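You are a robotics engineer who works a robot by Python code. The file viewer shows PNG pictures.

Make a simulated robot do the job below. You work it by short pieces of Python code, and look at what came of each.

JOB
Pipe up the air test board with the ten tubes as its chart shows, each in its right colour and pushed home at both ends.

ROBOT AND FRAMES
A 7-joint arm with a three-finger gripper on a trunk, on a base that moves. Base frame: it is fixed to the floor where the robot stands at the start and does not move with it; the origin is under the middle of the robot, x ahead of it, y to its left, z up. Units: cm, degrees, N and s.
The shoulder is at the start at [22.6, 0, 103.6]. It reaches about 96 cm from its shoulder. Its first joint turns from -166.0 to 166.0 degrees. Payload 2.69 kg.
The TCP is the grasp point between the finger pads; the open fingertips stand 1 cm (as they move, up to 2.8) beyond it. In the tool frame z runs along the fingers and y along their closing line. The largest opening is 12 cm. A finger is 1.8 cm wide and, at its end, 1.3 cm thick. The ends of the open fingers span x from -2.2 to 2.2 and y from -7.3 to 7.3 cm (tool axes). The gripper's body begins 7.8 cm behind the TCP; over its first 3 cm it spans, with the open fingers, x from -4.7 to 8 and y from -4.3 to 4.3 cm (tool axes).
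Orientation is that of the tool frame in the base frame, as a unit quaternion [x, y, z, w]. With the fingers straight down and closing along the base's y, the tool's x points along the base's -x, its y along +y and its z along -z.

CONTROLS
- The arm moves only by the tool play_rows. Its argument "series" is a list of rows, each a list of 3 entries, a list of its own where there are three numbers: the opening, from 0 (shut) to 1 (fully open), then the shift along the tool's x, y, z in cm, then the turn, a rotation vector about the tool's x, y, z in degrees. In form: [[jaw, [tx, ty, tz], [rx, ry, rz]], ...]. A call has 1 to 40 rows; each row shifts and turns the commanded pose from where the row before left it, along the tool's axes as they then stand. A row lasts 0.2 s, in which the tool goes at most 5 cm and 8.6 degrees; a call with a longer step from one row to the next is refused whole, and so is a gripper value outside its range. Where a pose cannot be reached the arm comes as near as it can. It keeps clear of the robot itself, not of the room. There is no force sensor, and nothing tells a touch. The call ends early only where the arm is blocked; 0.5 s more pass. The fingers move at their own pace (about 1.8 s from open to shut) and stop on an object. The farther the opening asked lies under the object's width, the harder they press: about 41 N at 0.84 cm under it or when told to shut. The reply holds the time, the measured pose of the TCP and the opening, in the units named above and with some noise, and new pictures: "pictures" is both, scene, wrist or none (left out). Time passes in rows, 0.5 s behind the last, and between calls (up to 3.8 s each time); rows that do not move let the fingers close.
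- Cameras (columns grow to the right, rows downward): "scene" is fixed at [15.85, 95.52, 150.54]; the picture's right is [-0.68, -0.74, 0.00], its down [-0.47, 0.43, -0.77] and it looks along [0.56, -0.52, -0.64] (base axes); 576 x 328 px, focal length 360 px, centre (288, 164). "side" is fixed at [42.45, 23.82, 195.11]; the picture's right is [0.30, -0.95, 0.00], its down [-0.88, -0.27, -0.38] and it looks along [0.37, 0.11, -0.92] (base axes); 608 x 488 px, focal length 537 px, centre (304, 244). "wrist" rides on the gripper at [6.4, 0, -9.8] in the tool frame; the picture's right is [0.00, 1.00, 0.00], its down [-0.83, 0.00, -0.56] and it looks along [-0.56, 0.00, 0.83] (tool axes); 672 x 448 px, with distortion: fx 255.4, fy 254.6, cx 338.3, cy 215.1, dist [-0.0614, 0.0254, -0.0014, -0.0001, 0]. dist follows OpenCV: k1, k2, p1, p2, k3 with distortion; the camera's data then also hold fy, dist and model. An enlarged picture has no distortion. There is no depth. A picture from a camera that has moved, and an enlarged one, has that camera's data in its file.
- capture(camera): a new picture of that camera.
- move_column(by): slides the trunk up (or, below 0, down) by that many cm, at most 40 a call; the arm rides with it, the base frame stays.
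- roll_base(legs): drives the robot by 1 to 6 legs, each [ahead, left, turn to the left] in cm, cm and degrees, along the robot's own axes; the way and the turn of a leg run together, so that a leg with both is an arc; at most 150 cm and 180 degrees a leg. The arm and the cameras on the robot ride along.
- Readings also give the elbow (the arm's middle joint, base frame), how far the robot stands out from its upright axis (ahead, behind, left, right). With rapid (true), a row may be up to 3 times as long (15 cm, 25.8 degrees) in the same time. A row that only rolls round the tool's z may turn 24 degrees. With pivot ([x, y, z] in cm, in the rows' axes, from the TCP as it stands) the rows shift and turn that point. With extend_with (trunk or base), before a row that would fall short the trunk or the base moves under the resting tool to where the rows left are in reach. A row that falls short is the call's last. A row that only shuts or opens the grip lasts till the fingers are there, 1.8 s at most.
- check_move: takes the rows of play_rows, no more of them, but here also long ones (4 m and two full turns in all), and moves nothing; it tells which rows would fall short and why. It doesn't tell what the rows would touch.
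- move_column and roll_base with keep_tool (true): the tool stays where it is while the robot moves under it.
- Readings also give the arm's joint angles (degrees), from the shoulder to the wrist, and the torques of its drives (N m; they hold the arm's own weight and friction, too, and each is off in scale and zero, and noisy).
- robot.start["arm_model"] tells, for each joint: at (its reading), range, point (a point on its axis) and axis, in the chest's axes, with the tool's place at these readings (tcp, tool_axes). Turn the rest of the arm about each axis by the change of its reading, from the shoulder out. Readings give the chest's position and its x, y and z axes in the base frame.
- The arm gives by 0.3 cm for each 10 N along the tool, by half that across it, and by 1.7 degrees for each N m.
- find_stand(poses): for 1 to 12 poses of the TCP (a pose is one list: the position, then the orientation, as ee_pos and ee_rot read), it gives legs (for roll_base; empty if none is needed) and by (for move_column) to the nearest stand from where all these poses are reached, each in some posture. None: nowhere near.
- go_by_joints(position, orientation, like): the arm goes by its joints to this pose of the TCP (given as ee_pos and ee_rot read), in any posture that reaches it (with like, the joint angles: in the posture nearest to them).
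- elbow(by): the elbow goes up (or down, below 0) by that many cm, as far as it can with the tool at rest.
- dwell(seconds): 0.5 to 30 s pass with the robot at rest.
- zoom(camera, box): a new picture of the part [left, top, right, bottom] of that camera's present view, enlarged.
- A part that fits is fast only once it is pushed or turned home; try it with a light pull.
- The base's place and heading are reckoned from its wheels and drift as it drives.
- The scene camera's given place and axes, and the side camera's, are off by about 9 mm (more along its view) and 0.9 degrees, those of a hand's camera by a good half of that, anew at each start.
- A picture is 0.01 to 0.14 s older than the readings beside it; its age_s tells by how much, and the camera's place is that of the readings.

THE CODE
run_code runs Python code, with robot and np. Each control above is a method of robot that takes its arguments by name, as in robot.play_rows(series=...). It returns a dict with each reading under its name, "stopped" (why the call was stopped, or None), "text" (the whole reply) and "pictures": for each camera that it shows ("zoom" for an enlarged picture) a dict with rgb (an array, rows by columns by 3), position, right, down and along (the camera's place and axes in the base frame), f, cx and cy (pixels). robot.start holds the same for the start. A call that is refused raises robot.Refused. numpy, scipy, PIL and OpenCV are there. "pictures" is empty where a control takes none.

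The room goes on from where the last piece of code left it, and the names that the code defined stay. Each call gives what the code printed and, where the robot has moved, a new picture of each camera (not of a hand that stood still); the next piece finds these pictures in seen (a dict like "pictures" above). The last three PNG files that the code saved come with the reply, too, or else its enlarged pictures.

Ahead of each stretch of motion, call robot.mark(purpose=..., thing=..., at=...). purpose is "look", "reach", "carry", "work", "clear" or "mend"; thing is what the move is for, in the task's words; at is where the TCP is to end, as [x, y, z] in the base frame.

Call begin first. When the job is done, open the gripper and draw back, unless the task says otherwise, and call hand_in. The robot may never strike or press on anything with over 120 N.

Request:
begin()

```text
The code runs in /workdir/runs/start0.
t: 0.0
ee_pos: [53.59, -6.16, 112.74]
ee_rot: [0.0, 1.0, 0.0, 0.0]
opening: 12.01
joint angles: [74.9, 111.5, -48.2, 113.3, -50.0, 115.2, -124.0]
joint torques: [-0.01, 10.55, 5.47, -2.23, 0.2, 0.11, -0.2]
elbow: [33.57, -30.74, 119.03]
trunk travel left (down, up): [-61.3, 0.0]
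robot x, y, heading: [0.23, -0.31, 0.1]
stands out: [58.6, 30.6, 30.6, 37.8]
chest position: [12.61, -0.0, 103.55]
chest axes: [[1.0, 0.0, 0.0], [0.0, 1.0, 0.0], [0.0, 0.0, 1.0]]
at 0 s; pictures: scene, wrist, side
```

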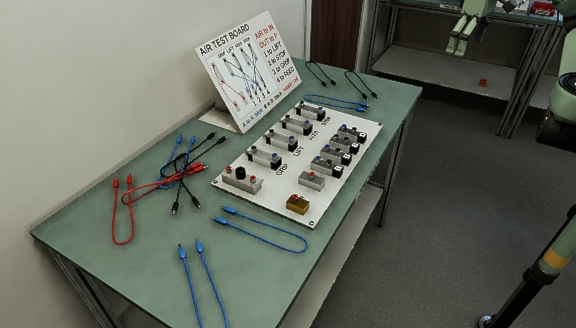

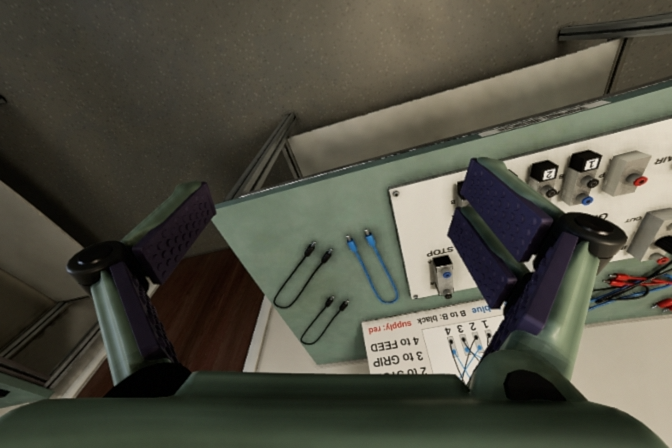

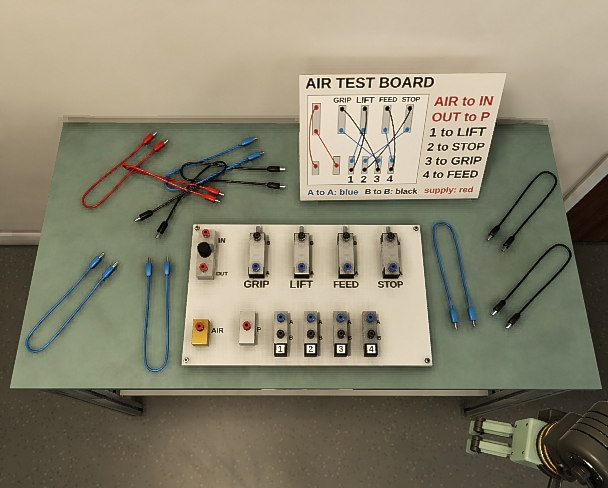

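```python
from PIL import Image
import json
print(robot.start.keys())
print(robot.start['arm_model'])
for k,p in robot.start['pictures'].items():
    print(k,{a:b for a,b in p.items() if a!='rgb'})
z=robot.zoom(camera='side',box=[290,65,515,210])
print(z['pictures']['zoom']['rgb'].shape,{a:b for a,b in z['pictures']['zoom'].items() if a!='rgb'})
z=robot.zoom(camera='side',box=[175,210,440,375])
z=robot.zoom(camera='side',box=[70,115,300,250])
```

```text
dict_keys(['stopped', 'text', 't', 'ee_pos', 'ee_rot', 'opening', 'joint angles', 'joint torques', 'elbow', 'trunk travel left (down, up)', 'robot x, y, heading', 'stands out', 'chest position', 'chest axes', 'pictures', 'arm_model'])
{'at': [74.94, 111.46, -48.16, 113.29, -50.02, 115.16, -124.03], 'range': [[-164.0, 164.0], [-66.0, 124.0], [-147.0, 147.0], [2.0, 147.0], [-164.0, 164.0], [-115.0, 115.0], [-172.0, 172.0]], 'point': [[10.0, 0.0, 10.0], [10.0, 0.0, 0.0], [12.61, -9.71, 3.95], [21.02, -30.84, 15.36], [28.56, -24.52, 22.31], [40.97, -6.17, 32.73], [40.97, -6.17, 25.73]], 'axis': [[0.0, 0.0, -1.0], [-0.9657, -0.2598, 0.0], [0.2418, -0.8987, 0.3658], [-0.7149, 0.0899, 0.6934], [0.507, 0.7496, 0.4255], [-0.8283, 0.5602, 0.0], [0.0002, 0.0003, -1.0]], 'slides': [False, False, False, False, False, False, False], 'tcp': [40.97, -6.16, 9.19], 'tool_axes': [[-1.0, 0.0007, -0.0002], [0.0007, 1.0, 0.0003], [0.0002, 0.0003, -1.0]]}
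scene {'position': array([ 15.85,  95.52, 150.54]), 'right': array([-0.6769, -0.736 ,  0.    ]), 'down': array([-0.4719,  0.434 , -0.7674]), 'along': array([ 0.5649, -0.5195, -0.6411]), 'f': 360.5, 'cx': 288.0, 'cy': 164.0, 'age_s': 0.107}
wrist {'position': array([ 47.17,  -6.24, 122.57]), 'right': array([-0.0057,  1.    ,  0.0017]), 'down': array([0.8311, 0.0038, 0.5561]), 'along': array([ 0.5561,  0.0045, -0.8311]), 'f': 255.4, 'cx': 338.3, 'cy': 215.1, 'fy': 254.6, 'dist': array([-0.0614,  0.0254, -0.0014, -0.0001,  0.    ]), 'model': 'radial', 'age_s': 0.019}
side {'position': array([ 42.45,  23.82, 195.11]), 'right': array([ 0.2973, -0.9548,  0.    ]), 'down': array([-0.8818, -0.2745, -0.3835]), 'along': array([ 0.3662,  0.114 , -0.9235]), 'f': 537.4, 'cx': 304.0, 'cy': 244.0, 'age_s': 0.094}
(488, 608, 3) {'position': array([ 42.45,  23.82, 195.11]), 'right': array([ 0.2973, -0.9548,  0.    ]), 'down': array([-0.8818, -0.2745, -0.3835]), 'along': array([ 0.3662,  0.114 , -0.9235]), 'f': 1452.2, 'cx': 37.8, 'cy': 531.8, 'age_s': 0.094}
at 0 s; pictures: 002_zoom.png, 003_zoom.png, 004_zoom.png
```

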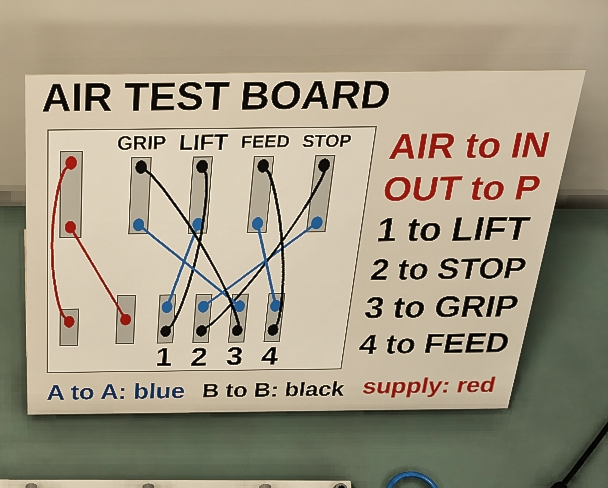

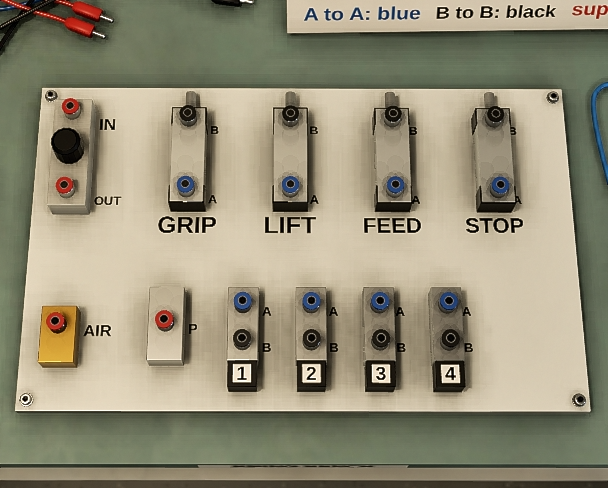

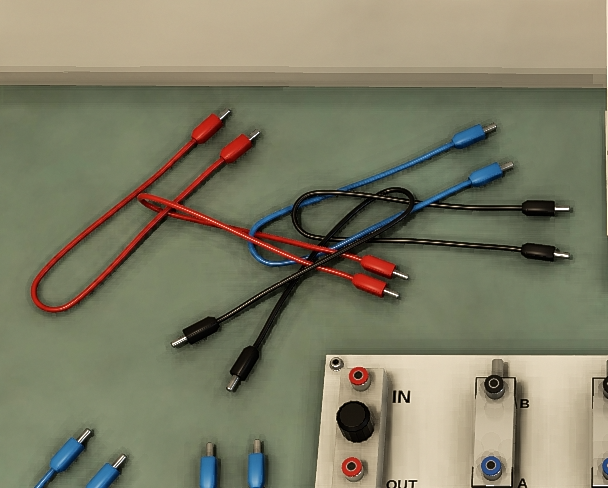

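```python
import os
print(os.listdir('.'))
Z={}
def zm(name,cam,box):
    z=robot.zoom(camera=cam,box=box)['pictures']['zoom']; Z[name]=z
    Image.fromarray(z['rgb']).save(name+'.png'); return z
zm('sc_b1','scene',[210,140,310,197])
zm('sc_b2','scene',[275,120,375,177])
zm('sc_b3','scene',[265,160,365,217])
```

```text
['now.json', '.link', '.new', '.mark', '.shown', 'printed.txt', 'pics']
at 0 s; pictures: sc_b1.png, sc_b2.png, sc_b3.png
```

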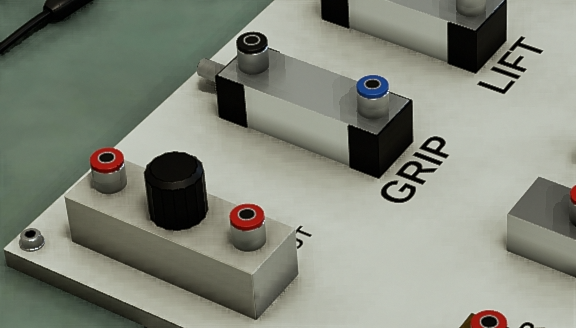

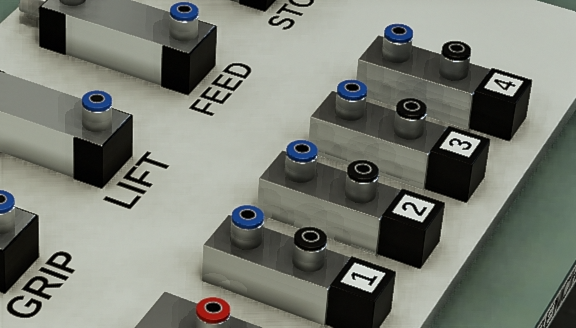

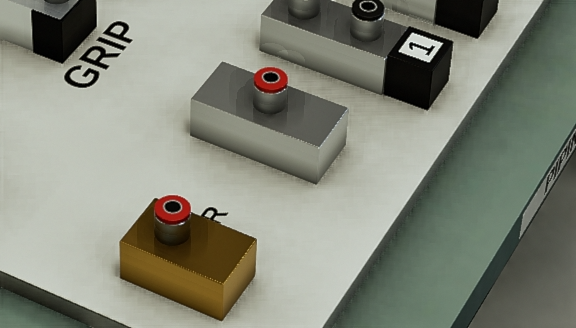

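```python
zm('sd_p1','side',[85,235,187,317])
zm('sd_p2','side',[440,265,542,347])
zm('sc_p1','scene',[165,195,265,252])
```

```text
at 0 s; pictures: sd_p1.png, sd_p2.png, sc_p1.png
```

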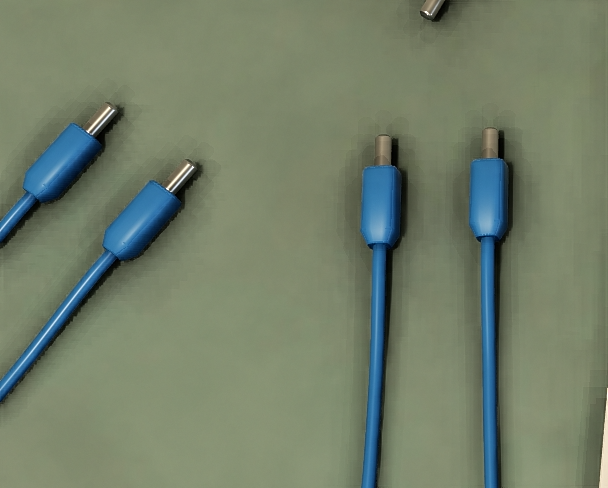

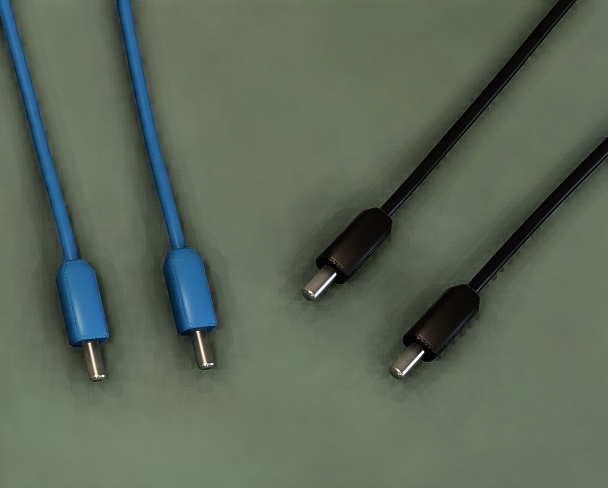

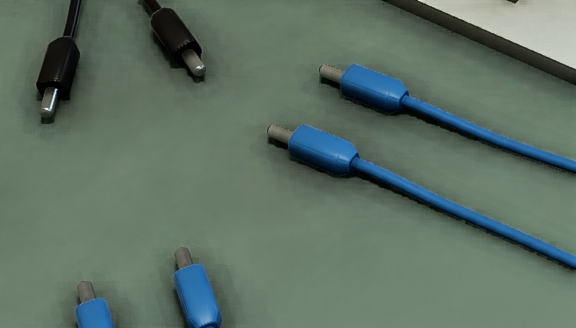

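```python
zm('sc_p2','scene',[100,125,240,225])
zm('sd_p3','side',[125,140,245,235])
zm('wr_1','wrist',[440,80,600,187])
```

```text
at 0 s; pictures: sc_p2.png, sd_p3.png, wr_1.png
```

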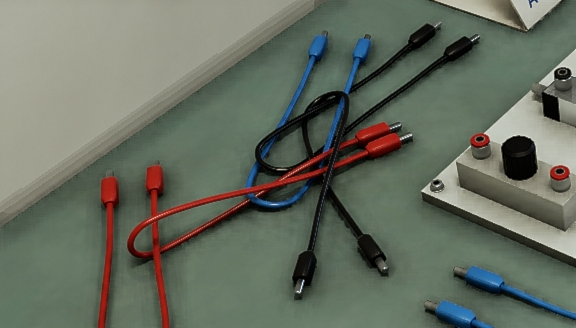

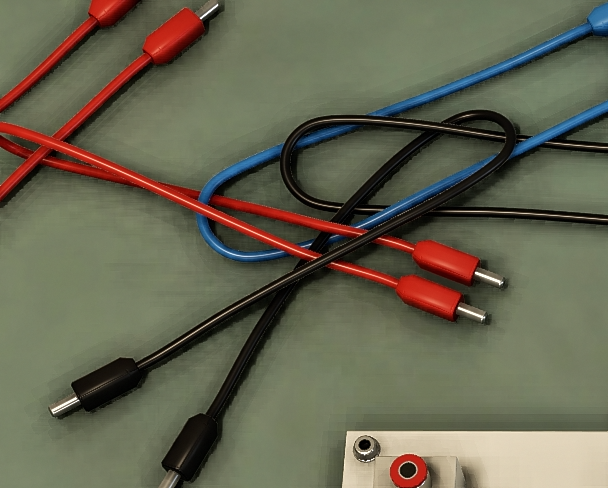

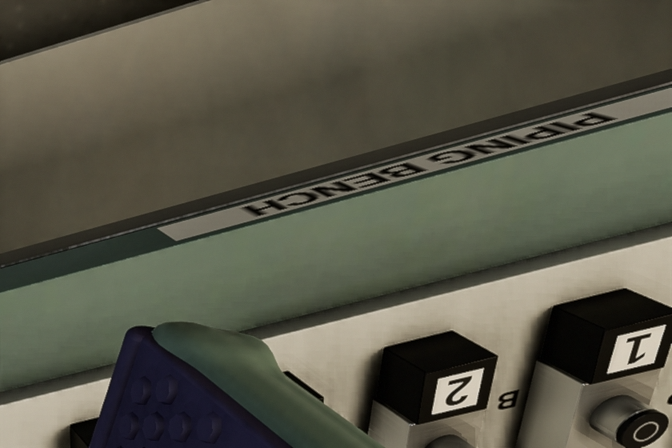

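```python
lib = r'''
import numpy as np, cv2
from PIL import Image, ImageDraw
from scipy.spatial.transform import Rotation as Rot
from scipy.optimize import least_squares
def unit(v):
    v=np.asarray(v,float); return v/np.linalg.norm(v)
def camR(p):
    M=np.stack([p['right'],p['down'],p['along']],1).astype(float)
    u,s,vt=np.linalg.svd(M); return u@vt
def pix2n(p,uv):
    uv=np.asarray(uv,float).reshape(-1,2)
    fy=p.get('fy',p['f'])
    if p.get('dist') is not None and np.any(p['dist']):
        K=np.array([[p['f'],0,p['cx']],[0,fy,p['cy']],[0,0,1.]])
        n=cv2.undistortPointsIter(uv.reshape(-1,1,2),K,np.array(p['dist']),None,None,(3,50,1e-9)).reshape(-1,2)
    else:
        n=np.stack([(uv[:,0]-p['cx'])/p['f'],(uv[:,1]-p['cy'])/fy],1)
    return n
def n2pix(p,n):
    n=np.asarray(n,float).reshape(-1,2); x,y=n[:,0],n[:,1]
    fy=p.get('fy',p['f'])
    if p.get('dist') is not None and np.any(p['dist']):
        k1,k2,p1,p2,k3=p['dist']; r2=x*x+y*y; c=1+k1*r2+k2*r2**2+k3*r2**3
        x,y=x*c+2*p1*x*y+p2*(r2+2*x*x), y*c+p1*(r2+2*y*y)+2*p2*x*y
    return np.stack([x*p['f']+p['cx'],y*fy+p['cy']],1)
def ray(p,uv):
    n=pix2n(p,uv)[0]; return np.array(p['position'],float), unit(camR(p)@np.array([n[0],n[1],1]))
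def tri(rays):
    A=np.zeros((3,3));b=np.zeros(3)
    for o,d in rays:
        M=np.eye(3)-np.outer(d,d);A+=M;b+=M@o
    X=np.linalg.solve(A,b)
    return X,[float(np.linalg.norm(np.cross(X-o,d))) for o,d in rays]
def onz(r,z):
    o,d=r; return o+d*(z-o[2])/d[2]
'''
open('lib.py','w').write(lib); exec(lib)
np.set_printoptions(precision=2,suppress=True,linewidth=160)
S=robot.start['pictures']
for nm,a,b in [('IN',(206,233),Z['sc_b1']),]:
    pass
zb=robot.zoom(camera='side',box=[175,210,440,375])['pictures']['zoom']
pairs={'IN':((71,105),'sc_b1',(107,160)),'OUT':((64,185),'sc_b1',(247,215)),'GB':((187,112),'sc_b1',(252,41)),'GA':((185,184),'sc_b1',(373,86)),
'1A':((242,300),'sc_b2',(247,215)),'1B':((241,337),'sc_b2',(310,237)),'4A':((449,300),'sc_b2',(398,33)),'4B':((450,337),'sc_b2',(456,50)),
'AIR':((56,320),'sc_b3',(173,207)),'P':((164,319),'sc_b3',(271,78)),'scr':((51,94),'sc_b1',(31,234))}
for k,(a,n,b) in pairs.items():
    X,e=tri([ray(zb,a),ray(Z[n],b)]); print(k,X,np.round(e,2))
for a,b in [((383,136),(268,133)),((490,129),(320,73))]:
    print(tri([ray(Z['sd_p1'],a),ray(Z['sc_p1'],b)]))
for a,b in [((10,388),(None)),]:
    pass
print('corner',tri([ray(S['side'],(601,389)),ray(S['scene'],(423,86)),ray(S['wrist'],(214,208))]))
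print('corner',tri([ray(S['side'],(63,123)),ray(S['scene'],(30,233))]))
```

```text
IN [80.79 57.9  88.27] [0.45 0.45]
OUT [73.1  55.6  88.47] [0.35 0.35]
GB [83.41 47.23 88.23] [0.42 0.42]
GA [76.6  45.09 88.15] [0.35 0.35]
1A [67.89 36.73 87.83] [0.27 0.27]
1B [64.67 35.76 87.87] [0.27 0.27]
4A [73.43 19.1  87.62] [0.27 0.27]
4B [70.18 18.18 87.71] [0.28 0.28]
AIR [61.22 51.84 87.88] [0.31 0.31]
P [64.2  42.78 87.85] [0.26 0.26]
scr [82.67 61.4  84.53] [0.45 0.45]
(array([72.93, 69.21, 83.41]), [0.4409012826817083, 0.4409012826817012])
(array([74.4 , 65.53, 83.34]), [0.43835363239345304, 0.4383536323934833])
corner (array([ 73.58, -29.35,  83.21]), [0.7227058803474353, 0.6796304453604382, 1.2956780907550842])
corner (array([ 99.57, 103.9 ,  82.76]), [0.9422290445503487, 0.9422290445503515])
at 0 s; pictures: 014_zoom.png
```

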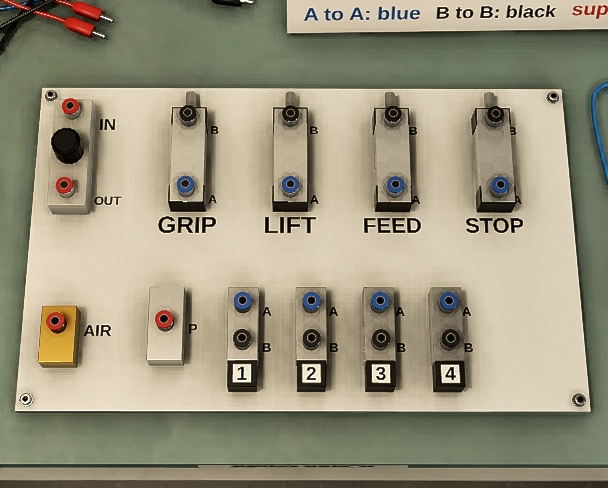

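```python
zm('sd_g','side',[460,395,562,477])
zm('sc_g','scene',[415,0,525,63])
zm('wr_g','wrist',[400,140,672,350])
```

```text
at 0 s; pictures: sd_g.png, sc_g.png, wr_g.png
```

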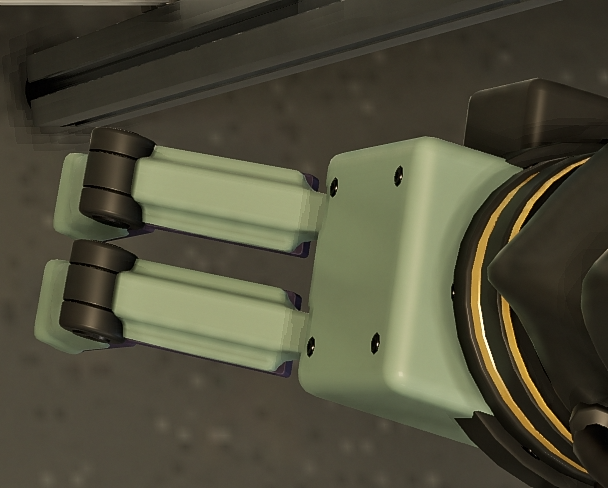

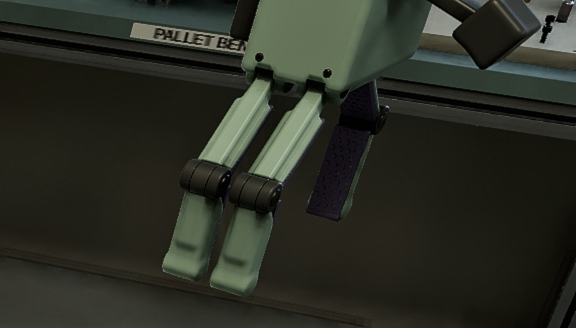

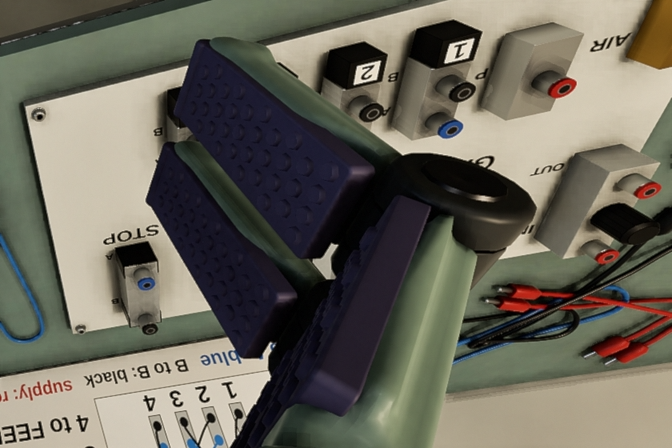

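```python
def proj(p,X):
    X=np.asarray(X,float).reshape(-1,3); c=(X-p['position'])@camR(p)
    return n2pix(p,c[:,:2]/c[:,2:3])
ports0={'IN':(71,105),'OUT':(64,185),'GB':(187,112),'GA':(185,184),'LB':(290,113),'LA':(290,184),'FB':(393,113),'FA':(395,184),'SB':(495,113),'SA':(500,184),
'AIR':(56,320),'P':(164,319),'1A':(242,300),'1B':(241,337),'2A':(311,300),'2B':(311,337),'3A':(380,300),'3B':(380,337),'4A':(449,300),'4B':(450,337)}
P0={k:onz(ray(zb,v),88.0) for k,v in ports0.items()}
SZ={'side':(608,488),'scene':(576,328),'wrist':(672,448)}
def zat(cam,uv,k=6):
    W,H=SZ[cam]; w,h=W/k,H/k
    l=min(max(uv[0]-w/2,0),W-w); t=min(max(uv[1]-h/2,0),H-h)
    return robot.zoom(camera=cam,box=[float(l),float(t),float(l+w),float(t+h)])['pictures']['zoom']
PZ={}
tiles={'side':[],'scene':[]}
for k,X in P0.items():
    for cam in ['side','scene']:
        z=zat(cam,proj(S[cam],X)[0]); PZ[k,cam]=z
        u,v=proj(z,X)[0].round().astype(int)
        tiles[cam].append(cv2.resize(z['rgb'][v-45:v+45,u-45:u+45],None,fx=2,fy=2,interpolation=cv2.INTER_CUBIC))
for cam in tiles:
    t=tiles[cam]; Image.fromarray(np.vstack([np.hstack(t[i*5:i*5+5]) for i in range(4)])).save('t_%s.png'%cam)
print({a:b for a,b in z.items() if a!='rgb'})
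```

```text
{'position': array([ 15.85,  95.52, 150.54]), 'right': array([-0.68, -0.74,  0.  ]), 'down': array([-0.47,  0.43, -0.77]), 'along': array([ 0.56, -0.52, -0.64]), 'f': 2163.1, 'cx': -100.2, 'cy': 383.0, 'age_s': 0.107}
at 0 s; pictures: t_side.png, t_scene.png
```

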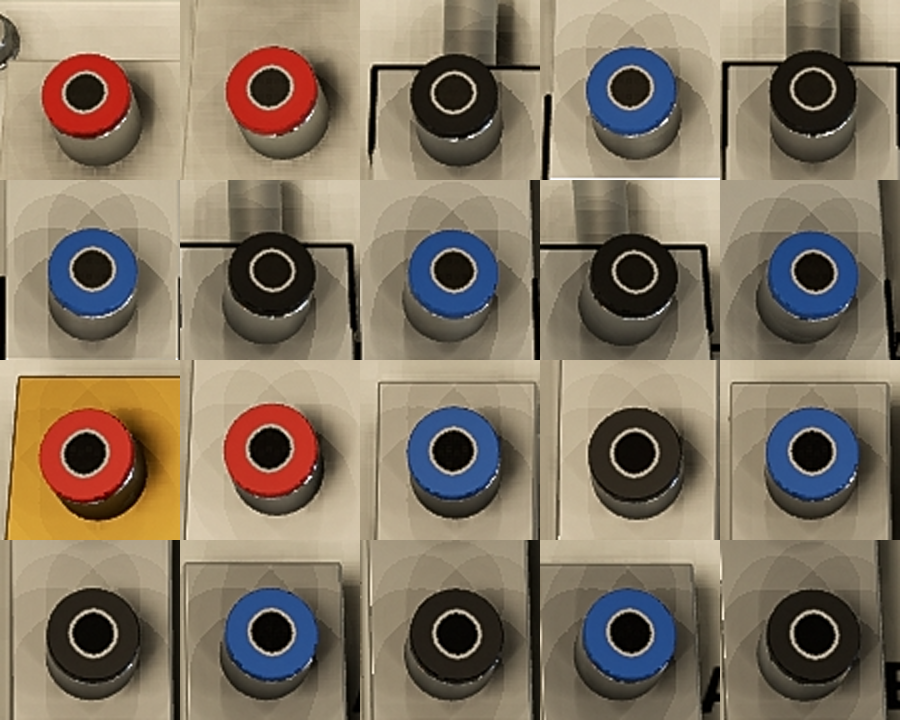

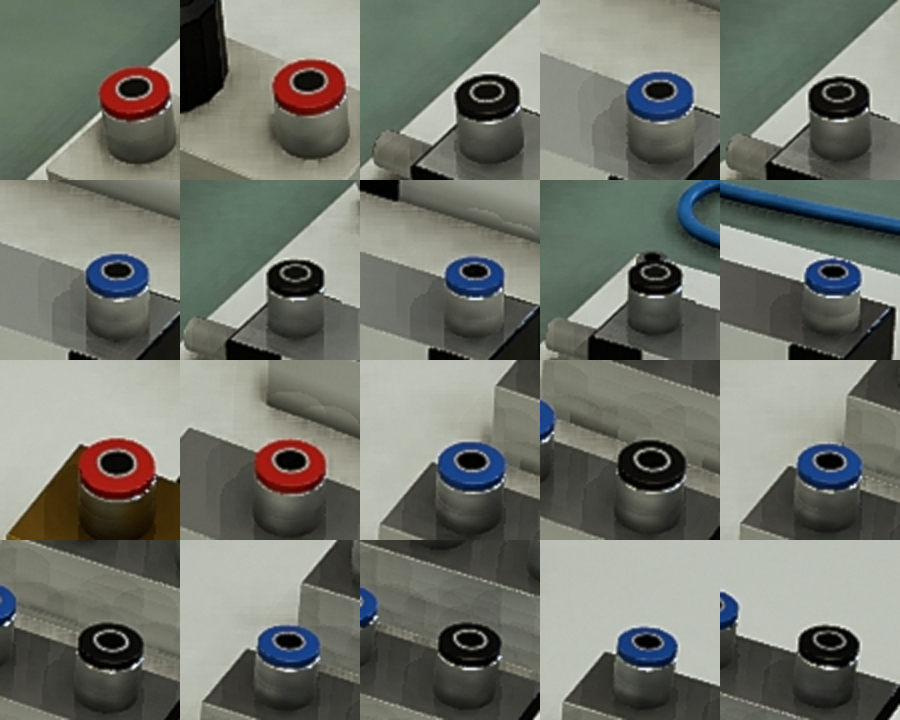

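```python
from scipy.ndimage import map_coordinates, gaussian_filter
from scipy.optimize import minimize
ang=np.linspace(0,2*np.pi,48,endpoint=False)
def circ(X,r,n=(0,0,1)):
    n=unit(n); a=unit(np.cross(n,[0.3,1,0.1])); b=np.cross(n,a)
    return np.asarray(X)+r*(np.cos(ang)[:,None]*a+np.sin(ang)[:,None]*b)
def samp(g,uv): return map_coordinates(g,[uv[...,1],uv[...,0]],order=1,mode='nearest')
def ringfit(p,X,search=40,r=0.385,pj=None,n=(0,0,1)):
    pj=pj or proj
    g=gaussian_filter(p['rgb'].min(2).astype(float),0.7)
    c=pj(p,X)[0]
    A=pj(p,circ(X,r,n))-c; B=pj(p,circ(X,r*0.62,n))-c; C=pj(p,circ(X,r*1.42,n))-c
    def sc(o,s=1):
        o=o[...,None,:]
        a=samp(g,o+A*s); b=samp(g,o+B*s); d=samp(g,o+C*s)
        return np.sqrt(np.clip(a-np.maximum(b,d),0,None)).mean(-1)
    gr=np.stack(np.meshgrid(np.arange(-search,search+1),np.arange(-search,search+1)),-1).reshape(-1,2)+c
    v=sc(gr); o=gr[v.argmax()]
    res=minimize(lambda x:-sc(x[:2],x[2]),[o[0],o[1],1],method='Nelder-Mead',options=dict(initial_simplex=np.array([[o[0],o[1],1],[o[0]+.7,o[1],1],[o[0],o[1]+.7,1],[o[0],o[1],1.04]]),xatol=0.01))
    return res.x[:2],-res.fun,res.x[2]*r
OBS={}
for (k,cam),z in PZ.items():
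    uv,s,r=ringfit(z,P0[k],35); OBS[k,cam]=(z,uv)
    print(k,cam,uv,round(s,1),round(r,3))
W0={}
for k in ['IN','OUT','AIR','P','1A','1B','2B','SA','SB']:
    X,_=tri([ray(*OBS[k,c]) for c in ['side','scene']]); W0[k]=X
t=[]
for k,X in W0.items():
    z=zat('wrist',proj(S['wrist'],X)[0],5)
    uv,s,r=ringfit(z,X,45); OBS[k,'wrist']=(z,uv); print(k,uv,proj(z,X),s,r)
    im=z['rgb'].copy(); cv2.circle(im,tuple(uv.round().astype(int)),1,(0,255,0),-1)
    u,v=uv.round().astype(int); t.append(cv2.resize(im[v-45:v+45,u-45:u+45],None,fx=2,fy=2))
Image.fromarray(np.vstack([np.hstack(t[i*3:i*3+3]) for i in range(3)])).save('t.png')
```

```text
IN side [300.85 244.65] 9.7 0.384
IN scene [309.54 162.5 ] 8.7 0.384
OUT side [303.56 242.3 ] 9.7 0.384
OUT scene [306.98 159.04] 8.5 0.386
GB side [305.38 244.74] 10.5 0.385
GB scene [306.16 164.45] 8.9 0.373
GA side [303.83 242.29] 9.6 0.387
GA scene [302.29 163.86] 8.0 0.385
LB side [305.02 242.92] 10.2 0.383
LB scene [301.86 164.74] 8.0 0.372
LA side [304.84 243.18] 9.7 0.387
LA scene [301.34 163.77] 7.5 0.385
FB side [304.63 243.66] 10.4 0.383
FB scene [300.25 164.97] 7.2 0.371
FA side [305.41 243.74] 9.7 0.386
FA scene [300.01 164.18] 6.9 0.386
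SB side [306.04 244.57] 10.3 0.379
SB scene [300.31 164.66] 6.9 0.371
SA side [305.59 244.47] 9.7 0.383
SA scene [299.13 164.52] 6.3 0.387
AIR side [301.09 245.12] 9.3 0.383
AIR scene [301.04 170.12] 8.8 0.377
P side [303.46 242.74] 9.2 0.383
P scene [297.8  168.78] 8.6 0.386
1A side [305.06 243.98] 9.3 0.385
1A scene [298.34 168.98] 8.1 0.385
1B side [305.83 244.98] 10.0 0.381
1B scene [298.62 168.34] 9.3 0.378
2A side [304.7  244.15] 9.4 0.385
2A scene [297.39 169.28] 7.8 0.385
2B side [305.13 245.11] 10.2 0.38
2B scene [298.05 168.92] 9.1 0.381
3A side [304.34 244.53] 9.5 0.386
3A scene [297.02 169.19] 7.4 0.385
3B side [307.02 245.51] 10.2 0.38
3B scene [297.65 168.28] 8.6 0.375
4A side [303.76 244.9 ] 9.6 0.383
4A scene [296.38 169.49] 6.5 0.387
4B side [305.8  245.88] 10.3 0.379
4B scene [297.22 168.69] 7.7 0.374
IN [628.47 216.21] [[676.37 222.61]] 8.294645846159087 0.38170779404037347
OUT [733.98 245.73] [[775.82 223.79]] 0.5797718251326947 0.32678054561915637
Traceback (most recent call last):
  File "code8", line 34, in <module>
    u,v=uv.round().astype(int); t.append(cv2.resize(im[v-45:v+45,u-45:u+45],None,fx=2,fy=2))
                                         ~~~~~~~~~~^^^^^^^^^^^^^^^^^^^^^^^^^^^^^^^^^^^^^^^^
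cv2.error: OpenCV(4.12.0) /io/opencv/modules/imgproc/src/resize.cpp:4208: error: (-215:Assertion failed) !ssize.empty() in function 'resize'
at 0 s; pictures: 058_zoom.png, 059_zoom.png
```

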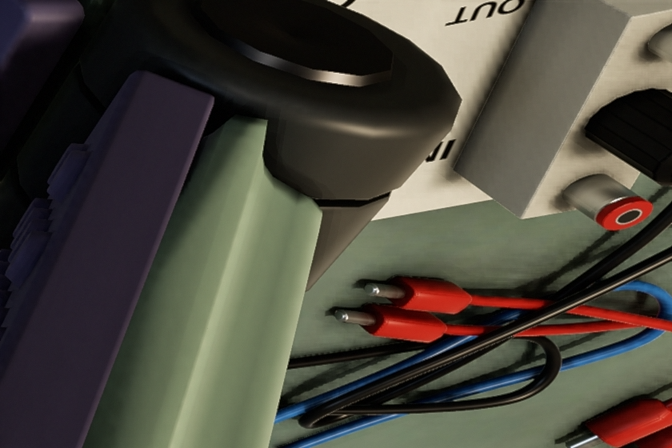

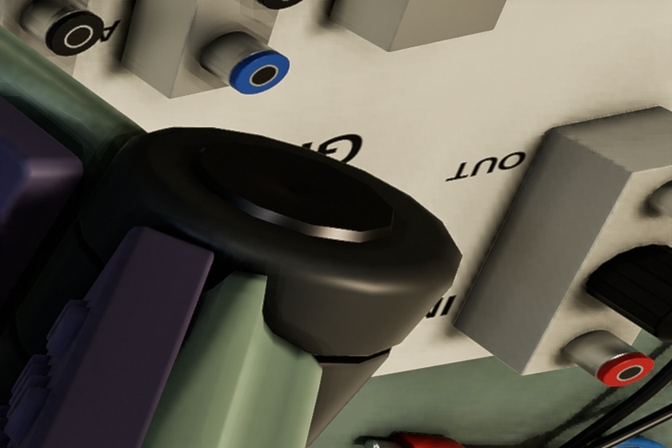

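```python
def nodist(p): 
    q=dict(p); q['dist']=None; return q
OBS.pop(('OUT','wrist'),None)
t=[]
for k in ['IN','P','1A','1B','2B','SA','SB']:
    X=W0[k]
    z=zat('wrist',proj(nodist(S['wrist']),X)[0],5)
    uv,s,r=ringfit(z,X,55); OBS[k,'wrist']=(z,uv); print(k,uv,proj(z,X),s,r)
# corners etc.
extra={'cFR':{'side':(601,389),'scene':(423,86),'wrist':(214,208)},'cBL':{'side':(63,123),'scene':(30,233)},
'cBR':{'side':(549,121),'wrist':(318,366)},'cFL':{'side':(10,388)},
'sBL':{'side':(197,227),'scene':(215,181)},'sFL':{'side':(186,360),'scene':(311,224)},'sFR':{'side':(427,360),'scene':(380,124),'wrist':(395,192)},'sBR':{'side':(416,229),'wrist':(415,296)}}
EZ={};t=[]
for k,d in extra.items():
    for cam,uv in d.items():
        n=pix2n(S[cam],uv); u=n2pix(nodist(S[cam]),n)[0]
        z=zat(cam,u,6); c=n2pix(z,n)[0].round().astype(int); 
        im=cv2.copyMakeBorder(z['rgb'],50,50,50,50,cv2.BORDER_CONSTANT)[c[1]:c[1]+100,c[0]:c[0]+100]
        im=cv2.resize(im,None,fx=2,fy=2,interpolation=cv2.INTER_CUBIC); cv2.putText(im,k+cam,(2,14),0,0.45,(255,255,0),1)
        EZ[k,cam]=(z,c-50,len(t)); t.append(im)
while len(t)%5: t.append(t[0]*0)
Image.fromarray(np.vstack([np.hstack(t[i*5:i*5+5]) for i in range(len(t)//5)])).save('t.png')
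```

```text
IN [628.75 206.36] [[676.66 212.72]] 8.021474036428948 0.3805972008037358
P [525.92 220.56] [[575.15 227.51]] 8.493453162138437 0.3821719741003135
1A [263.76 215.26] [[311.38 223.95]] 9.089235783156319 0.3825770740348552
1B [291.56 218.37] [[340.18 227.01]] 9.97546904580281 0.3781570965844598
2B [253.27 215.05] [[300.63 225.25]] 9.700973024181321 0.3778367825603653
SA [278.08 198.45] [[319.92 213.51]] 7.880581728343068 0.38608457546317365
SB [278.69 195.16] [[318.55 211.03]] 7.844495105227324 0.3708626384121488
at 0 s; pictures: t.png
```

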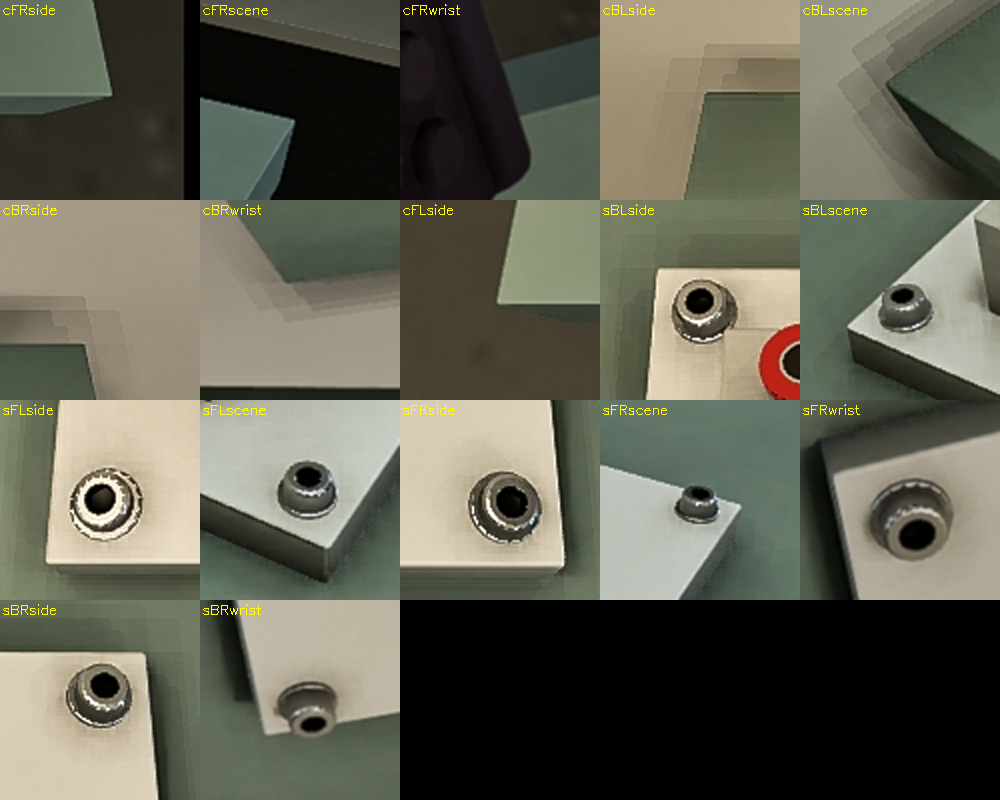

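```python
def tl(k,cam,g):
    z,off,i=EZ[k,cam]; loc=np.array(g,float)-np.array([i%5,i//5])*200
    return z,off+(loc+0.5)/2-0.5
for nm,k,cam,g in [('cFR','cFR','side',(111,96)),('cFR','cFR','scene',(295,121)),('cBL','cBL','side',(705,93)),('cBL','cBL','scene',(888,84)),
 ('cBR','cBR','side',(84,344)),('cBR','cBR','wrist',(286,281)),('cFL','cFL','side',(498,303)),
 ('sBL','sBL','side',(699,300)),('sBL','sBL','scene',(902,295)),('bBL','sBL','side',(657,268)),('bBL','sBL','scene',(847,327)),
 ('sFL','sFL','side',(99,499)),('sFL','sFL','scene',(308,477)),('bFL','sFL','side',(46,563)),('bFL','sFL','scene',(327,546)),
 ('sFR','sFR','side',(511,501)),('sFR','sFR','scene',(702,494)),('sFR','sFR','wrist',(917,534)),('bFR','sFR','side',(565,566)),('bFR','sFR','scene',(742,505)),('bFR','sFR','wrist',(833,474)),
 ('sBR','sBR','side',(104,685)),('sBR','sBR','wrist',(312,724)),('bBR','sBR','side',(146,653)),('bBR','sBR','wrist',(265,735))]:
    OBS[nm,cam]=tl(k,cam,g)
names=sorted({k for k,c in OBS})
def grp(k):
    if k[0] in 'cbs': return k[0]
    if k in('IN','OUT'): return 'reg'
    if k in('AIR','P'): return k
    return 'valve' if k[0].isdigit() else 'cyl'
groups=sorted({grp(k) for k in names})
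cams=['side','scene','wrist']
zi={'c':82.7,'b':84,'s':84.5}
x0=np.r_[np.zeros(18),[zi.get(g,88) for g in groups],np.concatenate([onz(ray(*OBS[k,'side']),zi.get(grp(k),88))[:2] for k in names])]
def unpack(x):
    C={c:(S[c]['position']+camR(S[c])@x[6*i:6*i+3],camR(S[c])@Rot.from_rotvec(np.radians(x[6*i+3:6*i+6])).as_matrix()) for i,c in enumerate(cams)}
    zz=dict(zip(groups,x[18:18+len(groups)])); xy=x[18+len(groups):].reshape(-1,2)
    return C,{k:np.r_[xy[i],zz[grp(k)]] for i,k in enumerate(names)}
def res(x):
    C,P=unpack(x); r=[]
    for (k,c),(z,uv) in OBS.items():
        q=(P[k]-C[c][0])@C[c][1]; r+=list((n2pix(z,q[:2]/q[2])[0]-uv)/(1.0 if k[0] in 'cbs' else 0.3))
    for i,c in enumerate(cams):
        s=0.55 if c=='wrist' else 1
        r+=list(x[6*i:6*i+6]/(s*np.array([.45,.45,.8,.52,.52,.52])))
    return np.array(r)
sol=least_squares(res,x0,loss='soft_l1'); CAM,PW=unpack(sol.x)
print(sol.x[:18].reshape(3,6), np.sqrt(np.mean(sol.fun**2)))
cov=np.linalg.inv(sol.jac.T@sol.jac); print('sd',np.sqrt(np.diag(cov))[:18+len(groups)+2])
eu=unit(PW['4A']-PW['1A']+PW['SA']-PW['GA']+PW['bFR']-PW['bFL']); ev=np.cross([0,0,1],eu)
print('eu',eu,'heading of v',np.degrees(np.arctan2(ev[1],ev[0])))
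O=(PW['bFR']+PW['bFL']+PW['bBR']+PW['bBL'])/4; print(O)
for k in names: print(k,PW[k],np.round([(PW[k]-O)@eu,(PW[k]-O)@ev],2))
```

```text
[[ 0.2  -0.21 -0.25 -0.22  0.63  0.03]
 [ 0.15 -0.24 -0.39 -0.02 -0.06  0.3 ]
 [ 0.09 -0.11  0.27 -0.91 -0.33 -0.32]] 0.36758583970022024
sd [0.28 0.33 0.51 0.17 0.13 0.22 0.4  0.38 0.59 0.05 0.19 0.16 0.25 0.24 0.41 0.06 0.15 0.2  0.46 0.46 0.48 0.49 0.46 0.46 0.48 0.46 0.34 0.3 ]
eu [ 0.29 -0.96  0.  ] heading of v 17.064826896287066
[76.61 32.23 82.91]
1A [68.51 35.52 86.96] [-5.52 -6.79]
1B [65.25 34.52 86.96] [ -5.52 -10.19]
2A [70.33 29.58 86.96] [ 0.69 -6.78]
2B [67.08 28.59 86.96] [  0.69 -10.19]
3A [72.15 23.65 86.96] [ 6.89 -6.78]
3B [68.9  22.65 86.96] [  6.89 -10.19]
4A [73.97 17.72 86.96] [13.1  -6.78]
4B [70.72 16.72 86.96] [ 13.1  -10.19]
AIR [61.78 50.93 86.95] [-22.23  -8.69]
FA [83.18 25.26 87.36] [8.6  4.23]
FB [90.07 27.37 87.36] [ 8.6  11.44]
GA [77.41 44.01 87.36] [-11.02   4.22]
GB [84.3  46.12 87.36] [-11.02  11.42]
IN [81.58 57.01 87.56] [-22.23  12.02]
LA [80.29 34.63 87.36] [-1.21  4.22]
LB [87.18 36.75 87.36] [-1.21 11.43]
OUT [73.93 54.66 87.56] [-22.23   4.01]
P [64.82 41.71 86.96] [-12.52  -8.49]
SA [86.06 15.88 87.36] [18.4   4.23]
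SB [92.95 17.99 87.36] [18.41 11.43]
bBL [84.25 61.78 82.91] [-26.01  15.97]
bBR [99.53 12.06 82.91] [26.01 15.99]
bFL [53.72 52.39 82.91] [-25.99 -15.97]
bFR [68.96  2.7  82.91] [ 25.99 -15.99]
cBL [101.25 103.6   81.64] [-61.    44.49]
cBR [137.17 -13.08  81.64] [61.08 44.59]
cFL [39.14 84.52 81.64] [-60.98 -20.48]
cFR [ 74.96 -32.17  81.64] [ 61.09 -20.48]
sBL [83.65 60.57 83.52] [-25.02  15.04]
sBR [98.34 12.72 83.52] [25.02 15.04]
sFL [54.92 51.76 83.52] [-25.04 -15.  ]
sFR [69.61  3.93 83.52] [ 25.01 -15.  ]
at 0 s; pictures: none, as the robot has not moved
```

```python
yawB=np.arctan2(eu[1],eu[0]); RB=Rot.from_euler('z',yawB).as_matrix(); OB=np.array([O[0],O[1],PW['cFL'][2]])
def w2b(X): return (np.asarray(X)-OB)@RB
def b2w(X): return np.asarray(X)@RB.T+OB
PORT={k:w2b(PW[k]) for k in ports0}
FIX={c:(w2b(CAM[c][0]),RB.T@CAM[c][1]) for c in ['side','scene']}
def withpose(p,pos,R):
    q=dict(p); q['position']=np.array(pos); q['right'],q['down'],q['along']=R[:,0],R[:,1],R[:,2]; return q
def fixed(cam,p=None): return withpose(p if p is not None else S[cam],*FIX[cam])
def look(cam,X,k=6):
    return fixed(cam,zat(cam,proj(fixed(cam),X)[0],k))
def ortho(u0,u1,v0,v1,h=0.5,s=20,cam='side',k=4,grid=5):
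    # stitched straightened view, s px/cm
    us=np.arange(u0,u1,1/s); vs=np.arange(v1,v0,-1/s); U,V=np.meshgrid(us,vs)
    X=np.stack([U,V,np.full_like(U,h)],-1).reshape(-1,3); uv=proj(fixed(cam),X)
    W,H=SZ[cam]; out=np.zeros((len(X),3),np.uint8); done=np.zeros(len(X),bool)
    lo=np.maximum(uv.min(0),0); hi=np.minimum(uv.max(0),[W,H])
    for a in np.arange(lo[0],hi[0],W/k-4):
        for b in np.arange(lo[1],hi[1],H/k-4):
            if not np.any((~done)&(uv[:,0]>=a)&(uv[:,0]<a+W/k)&(uv[:,1]>=b)&(uv[:,1]<b+H/k)): continue
            z=fixed(cam,zat(cam,(a+W/k/2-2,b+H/k/2-2),k)); q=proj(z,X)
            m=(~done)&(q[:,0]>=0)&(q[:,0]<=W-1)&(q[:,1]>=0)&(q[:,1]<=H-1)
            qq=q.reshape(U.shape+(2,)).astype(np.float32)
            im=cv2.remap(z['rgb'],qq[...,0],qq[...,1],cv2.INTER_CUBIC).reshape(-1,3)
            out[m]=im[m]; done|=m
    im=out.reshape(U.shape+(3,)).copy()
    if grid:
        for u in np.arange(np.ceil(u0/grid)*grid,u1,grid):
            x=int(round((u-u0)*s)); cv2.putText(im,'%d'%u,(x-10,12),0,0.4,(255,255,0),1)
            for v in np.arange(np.ceil(v0/grid)*grid,v1,grid):
                cv2.drawMarker(im,(x,int(round((v1-v)*s))),(255,255,0),cv2.MARKER_CROSS,5,1)
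        for v in np.arange(np.ceil(v0/grid)*grid,v1,grid): cv2.putText(im,'%d'%v,(0,int(round((v1-v)*s))+4),0,0.4,(255,255,0),1)
    return im
def save(im,n): Image.fromarray(im).save(n+'.png')
save(ortho(-62,-5,10,46,s=20),'o1'); save(ortho(-62,-20,-22,14,s=20),'o2'); save(ortho(22,62,-12,36,s=20),'o3')
print(w2b([0,0,0]),FIX['scene'][0],FIX['side'][0])
```

```text
[  8.33 -82.7  -81.64] [-78.38 -39.72  69.34] [ -1.79 -35.03 113.78]
at 0 s; pictures: o1.png, o2.png, o3.png
```

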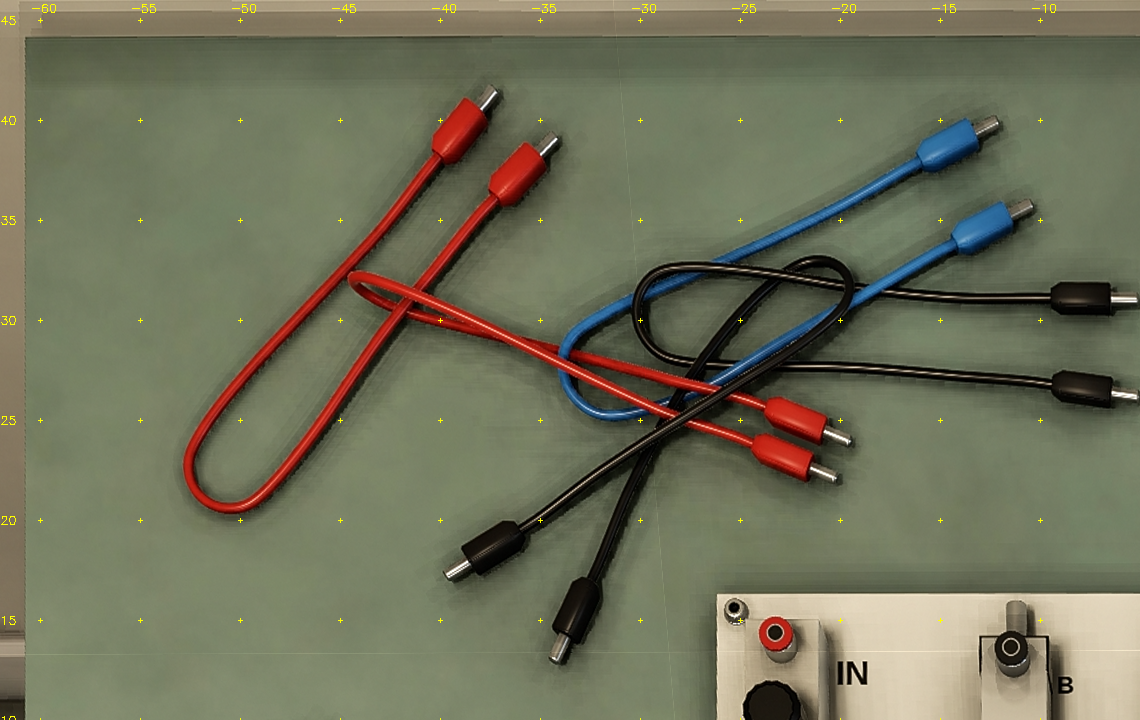

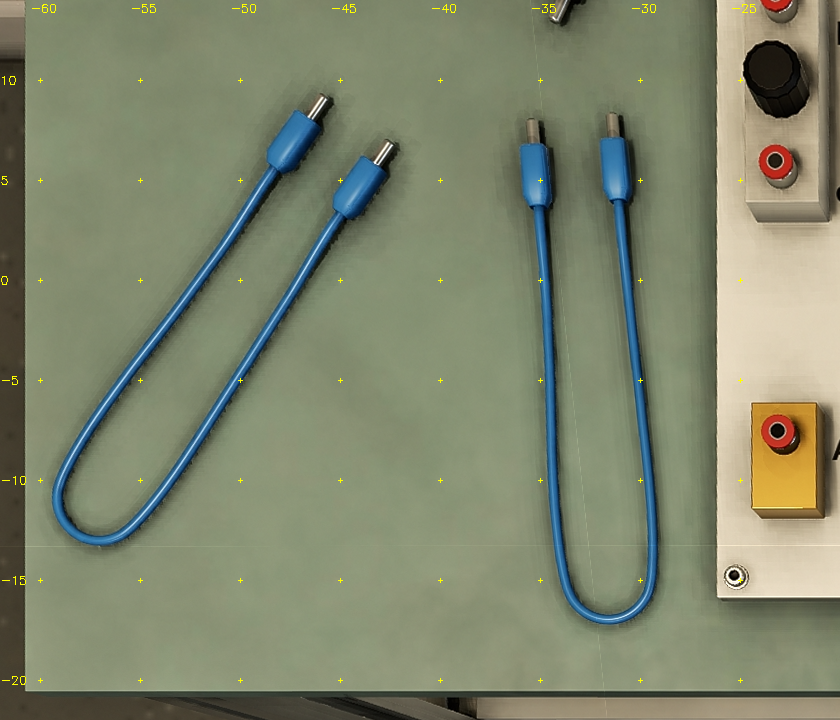

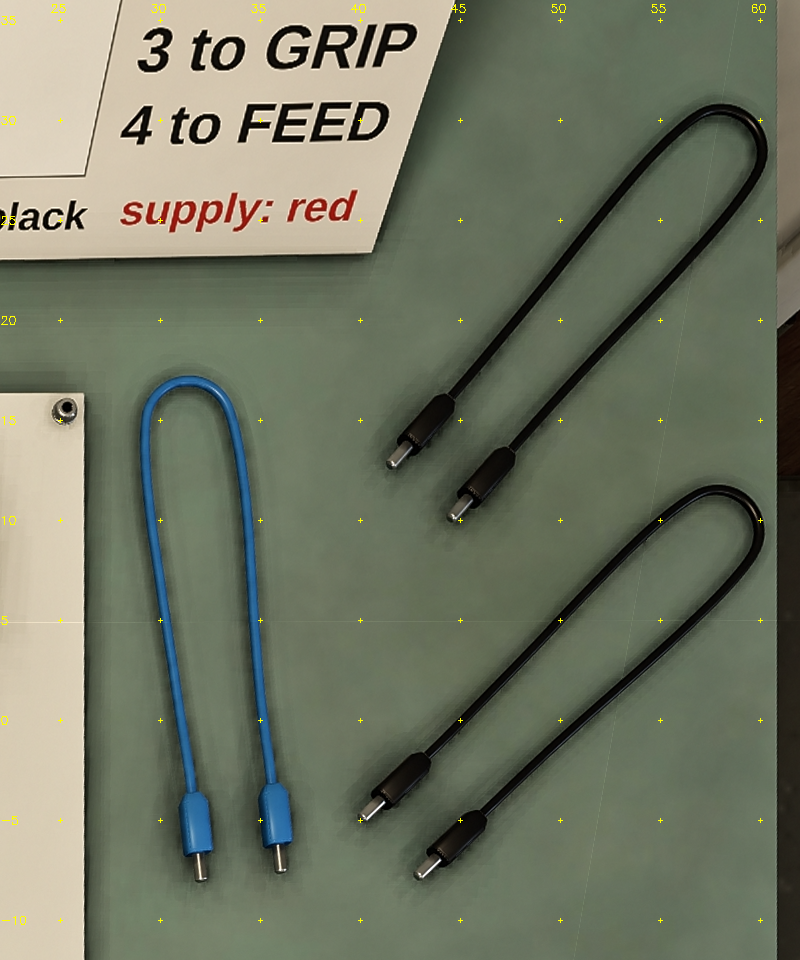

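```python
a=zm('wr_t','wrist',[90,160,240,300]); b=zm('wr_f','wrist',[430,140,580,240])
c=zm('sc_f','scene',[435,22,495,58])
```

```text
at 0 s; pictures: wr_t.png, wr_f.png, sc_f.png
```

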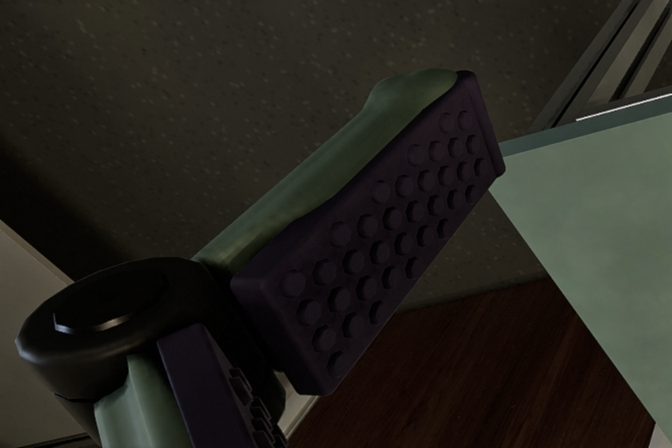

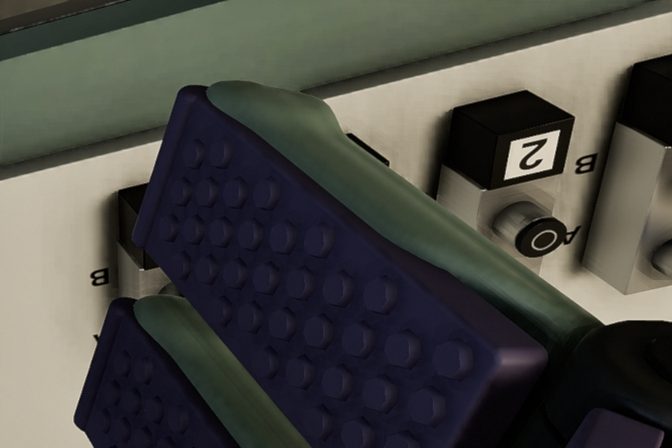

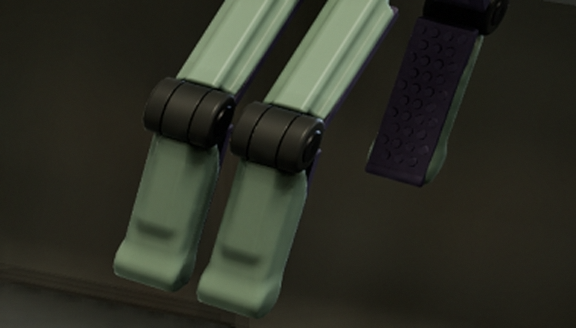

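```python
st=robot.start
def pose(r): return np.array(r['ee_pos'],float),Rot.from_quat(r['ee_rot']).as_matrix()
p0,R0=pose(st); print(st['ee_rot'],st['ee_pos'])
# wrist camera in tool frame
WC0=(R0.T@(S['wrist']['position']-p0),R0.T@camR(S['wrist'])); WC=(R0.T@(CAM['wrist'][0]-p0),R0.T@CAM['wrist'][1])
print(WC0,WC)
def ony(p,uv,y,wc):
    o,d=ray(withpose(p,*wc),uv); return o+d*(y-o[1])/d[1]
for wc in (WC0,WC):
    print('thumb',[ony(a,uv,-6,wc) for uv in [(472,72),(505,173),(330,394),(268,284)]])
    print('f1',[ony(b,uv,6,wc) for uv in [(182,88),(133,240),(497,362)]],'f2',[ony(b,uv,6,wc) for uv in [(112,301),(75,422)]])
print(st['text'])
r=robot.dwell.__doc__; print(r); print([m for m in dir(robot) if not m.startswith('_')])
```

```text
[0.0, 1.0, 0.0, 0.0] [53.59, -6.16, 112.74]
(array([ 6.42, -0.08, -9.83]), array([[ 0.01, -0.83, -0.56],
       [ 1.  ,  0.  ,  0.  ],
       [-0.  , -0.56,  0.83]])) (array([ 6.36,  0.01, -9.55]), array([[ 0.01, -0.82, -0.57],
       [ 1.  ,  0.01, -0.  ],
       [ 0.01, -0.57,  0.82]]))
thumb [array([ 1.31, -6.  ,  0.43]), array([-0.46, -6.  ,  0.46]), array([-0.27, -6.  , -4.12]), array([ 1.29, -6.  , -4.11])]
f1 [array([2.26, 6.  , 1.06]), array([0.43, 6.  , 1.08]), array([ 2.19,  6.  , -3.83])] f2 [array([-0.42,  6.  ,  1.12]), array([-2.25,  6.  ,  1.11])]
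thumb [array([ 1.07, -6.  ,  0.61]), array([-0.71, -6.  ,  0.61]), array([-0.48, -6.  , -3.94]), array([ 1.09, -6.  , -3.91])]
f1 [array([2.04, 6.  , 1.31]), array([0.21, 6.  , 1.3 ]), array([ 2.08,  6.  , -3.61])] f2 [array([-0.64,  6.  ,  1.32]), array([-2.45,  6.  ,  1.27])]
t: 0.0
ee_pos: [53.59, -6.16, 112.74]
ee_rot: [0.0, 1.0, 0.0, 0.0]
opening: 12.01
joint angles: [74.9, 111.5, -48.2, 113.3, -50.0, 115.2, -124.0]
joint torques: [-0.01, 10.55, 5.47, -2.23, 0.2, 0.11, -0.2]
elbow: [33.57, -30.74, 119.03]
trunk travel left (down, up): [-61.3, 0.0]
robot x, y, heading: [0.23, -0.31, 0.1]
stands out: [58.6, 30.6, 30.6, 37.8]
chest position: [12.61, -0.0, 103.55]
chest axes: [[1.0, 0.0, 0.0], [0.0, 1.0, 0.0], [0.0, 0.0, 1.0]]
None
['Refused', 'start']
at 0 s; pictures: none, as the robot has not moved
```

```python
def crop(p,X,half=70,k=3,pj=None):
    c=proj(p,X)[0].round().astype(int)
    im=cv2.copyMakeBorder(p['rgb'],half*3,half*3,half*3,half*3,cv2.BORDER_CONSTANT)
    im=im[c[1]+2*half:c[1]+4*half,c[0]+2*half:c[0]+4*half]
    q=dict(p); q['rgb']=cv2.resize(im,None,fx=k,fy=k,interpolation=cv2.INTER_CUBIC)
    q['f']=p['f']*k; 
    if 'fy' in p: q['fy']=p['fy']*k
    q['cx']=(p['cx']-(c[0]-half)+0.5)*k-0.5; q['cy']=(p['cy']-(c[1]-half)+0.5)*k-0.5
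    return q
def gam(im,g=0.6): return (255*(im/255.)**g).astype(np.uint8)
t=[]
for X in [(-31.3,6.1,.7),(-44,5,.7),(31.9,-5.8,.7)]:
    t.append(np.vstack([gam(crop(look(c,X),X,75,3)['rgb'],0.8) for c in ['side','scene']]))
save(np.hstack(t),'t')
Xw=b2w((31.9,-5.8,.7)); z=zat('wrist',proj(nodist(S['wrist']),Xw)[0],6); save(gam(z['rgb'],.8),'t2')
```

```text
at 0 s; pictures: t.png, t2.png
```

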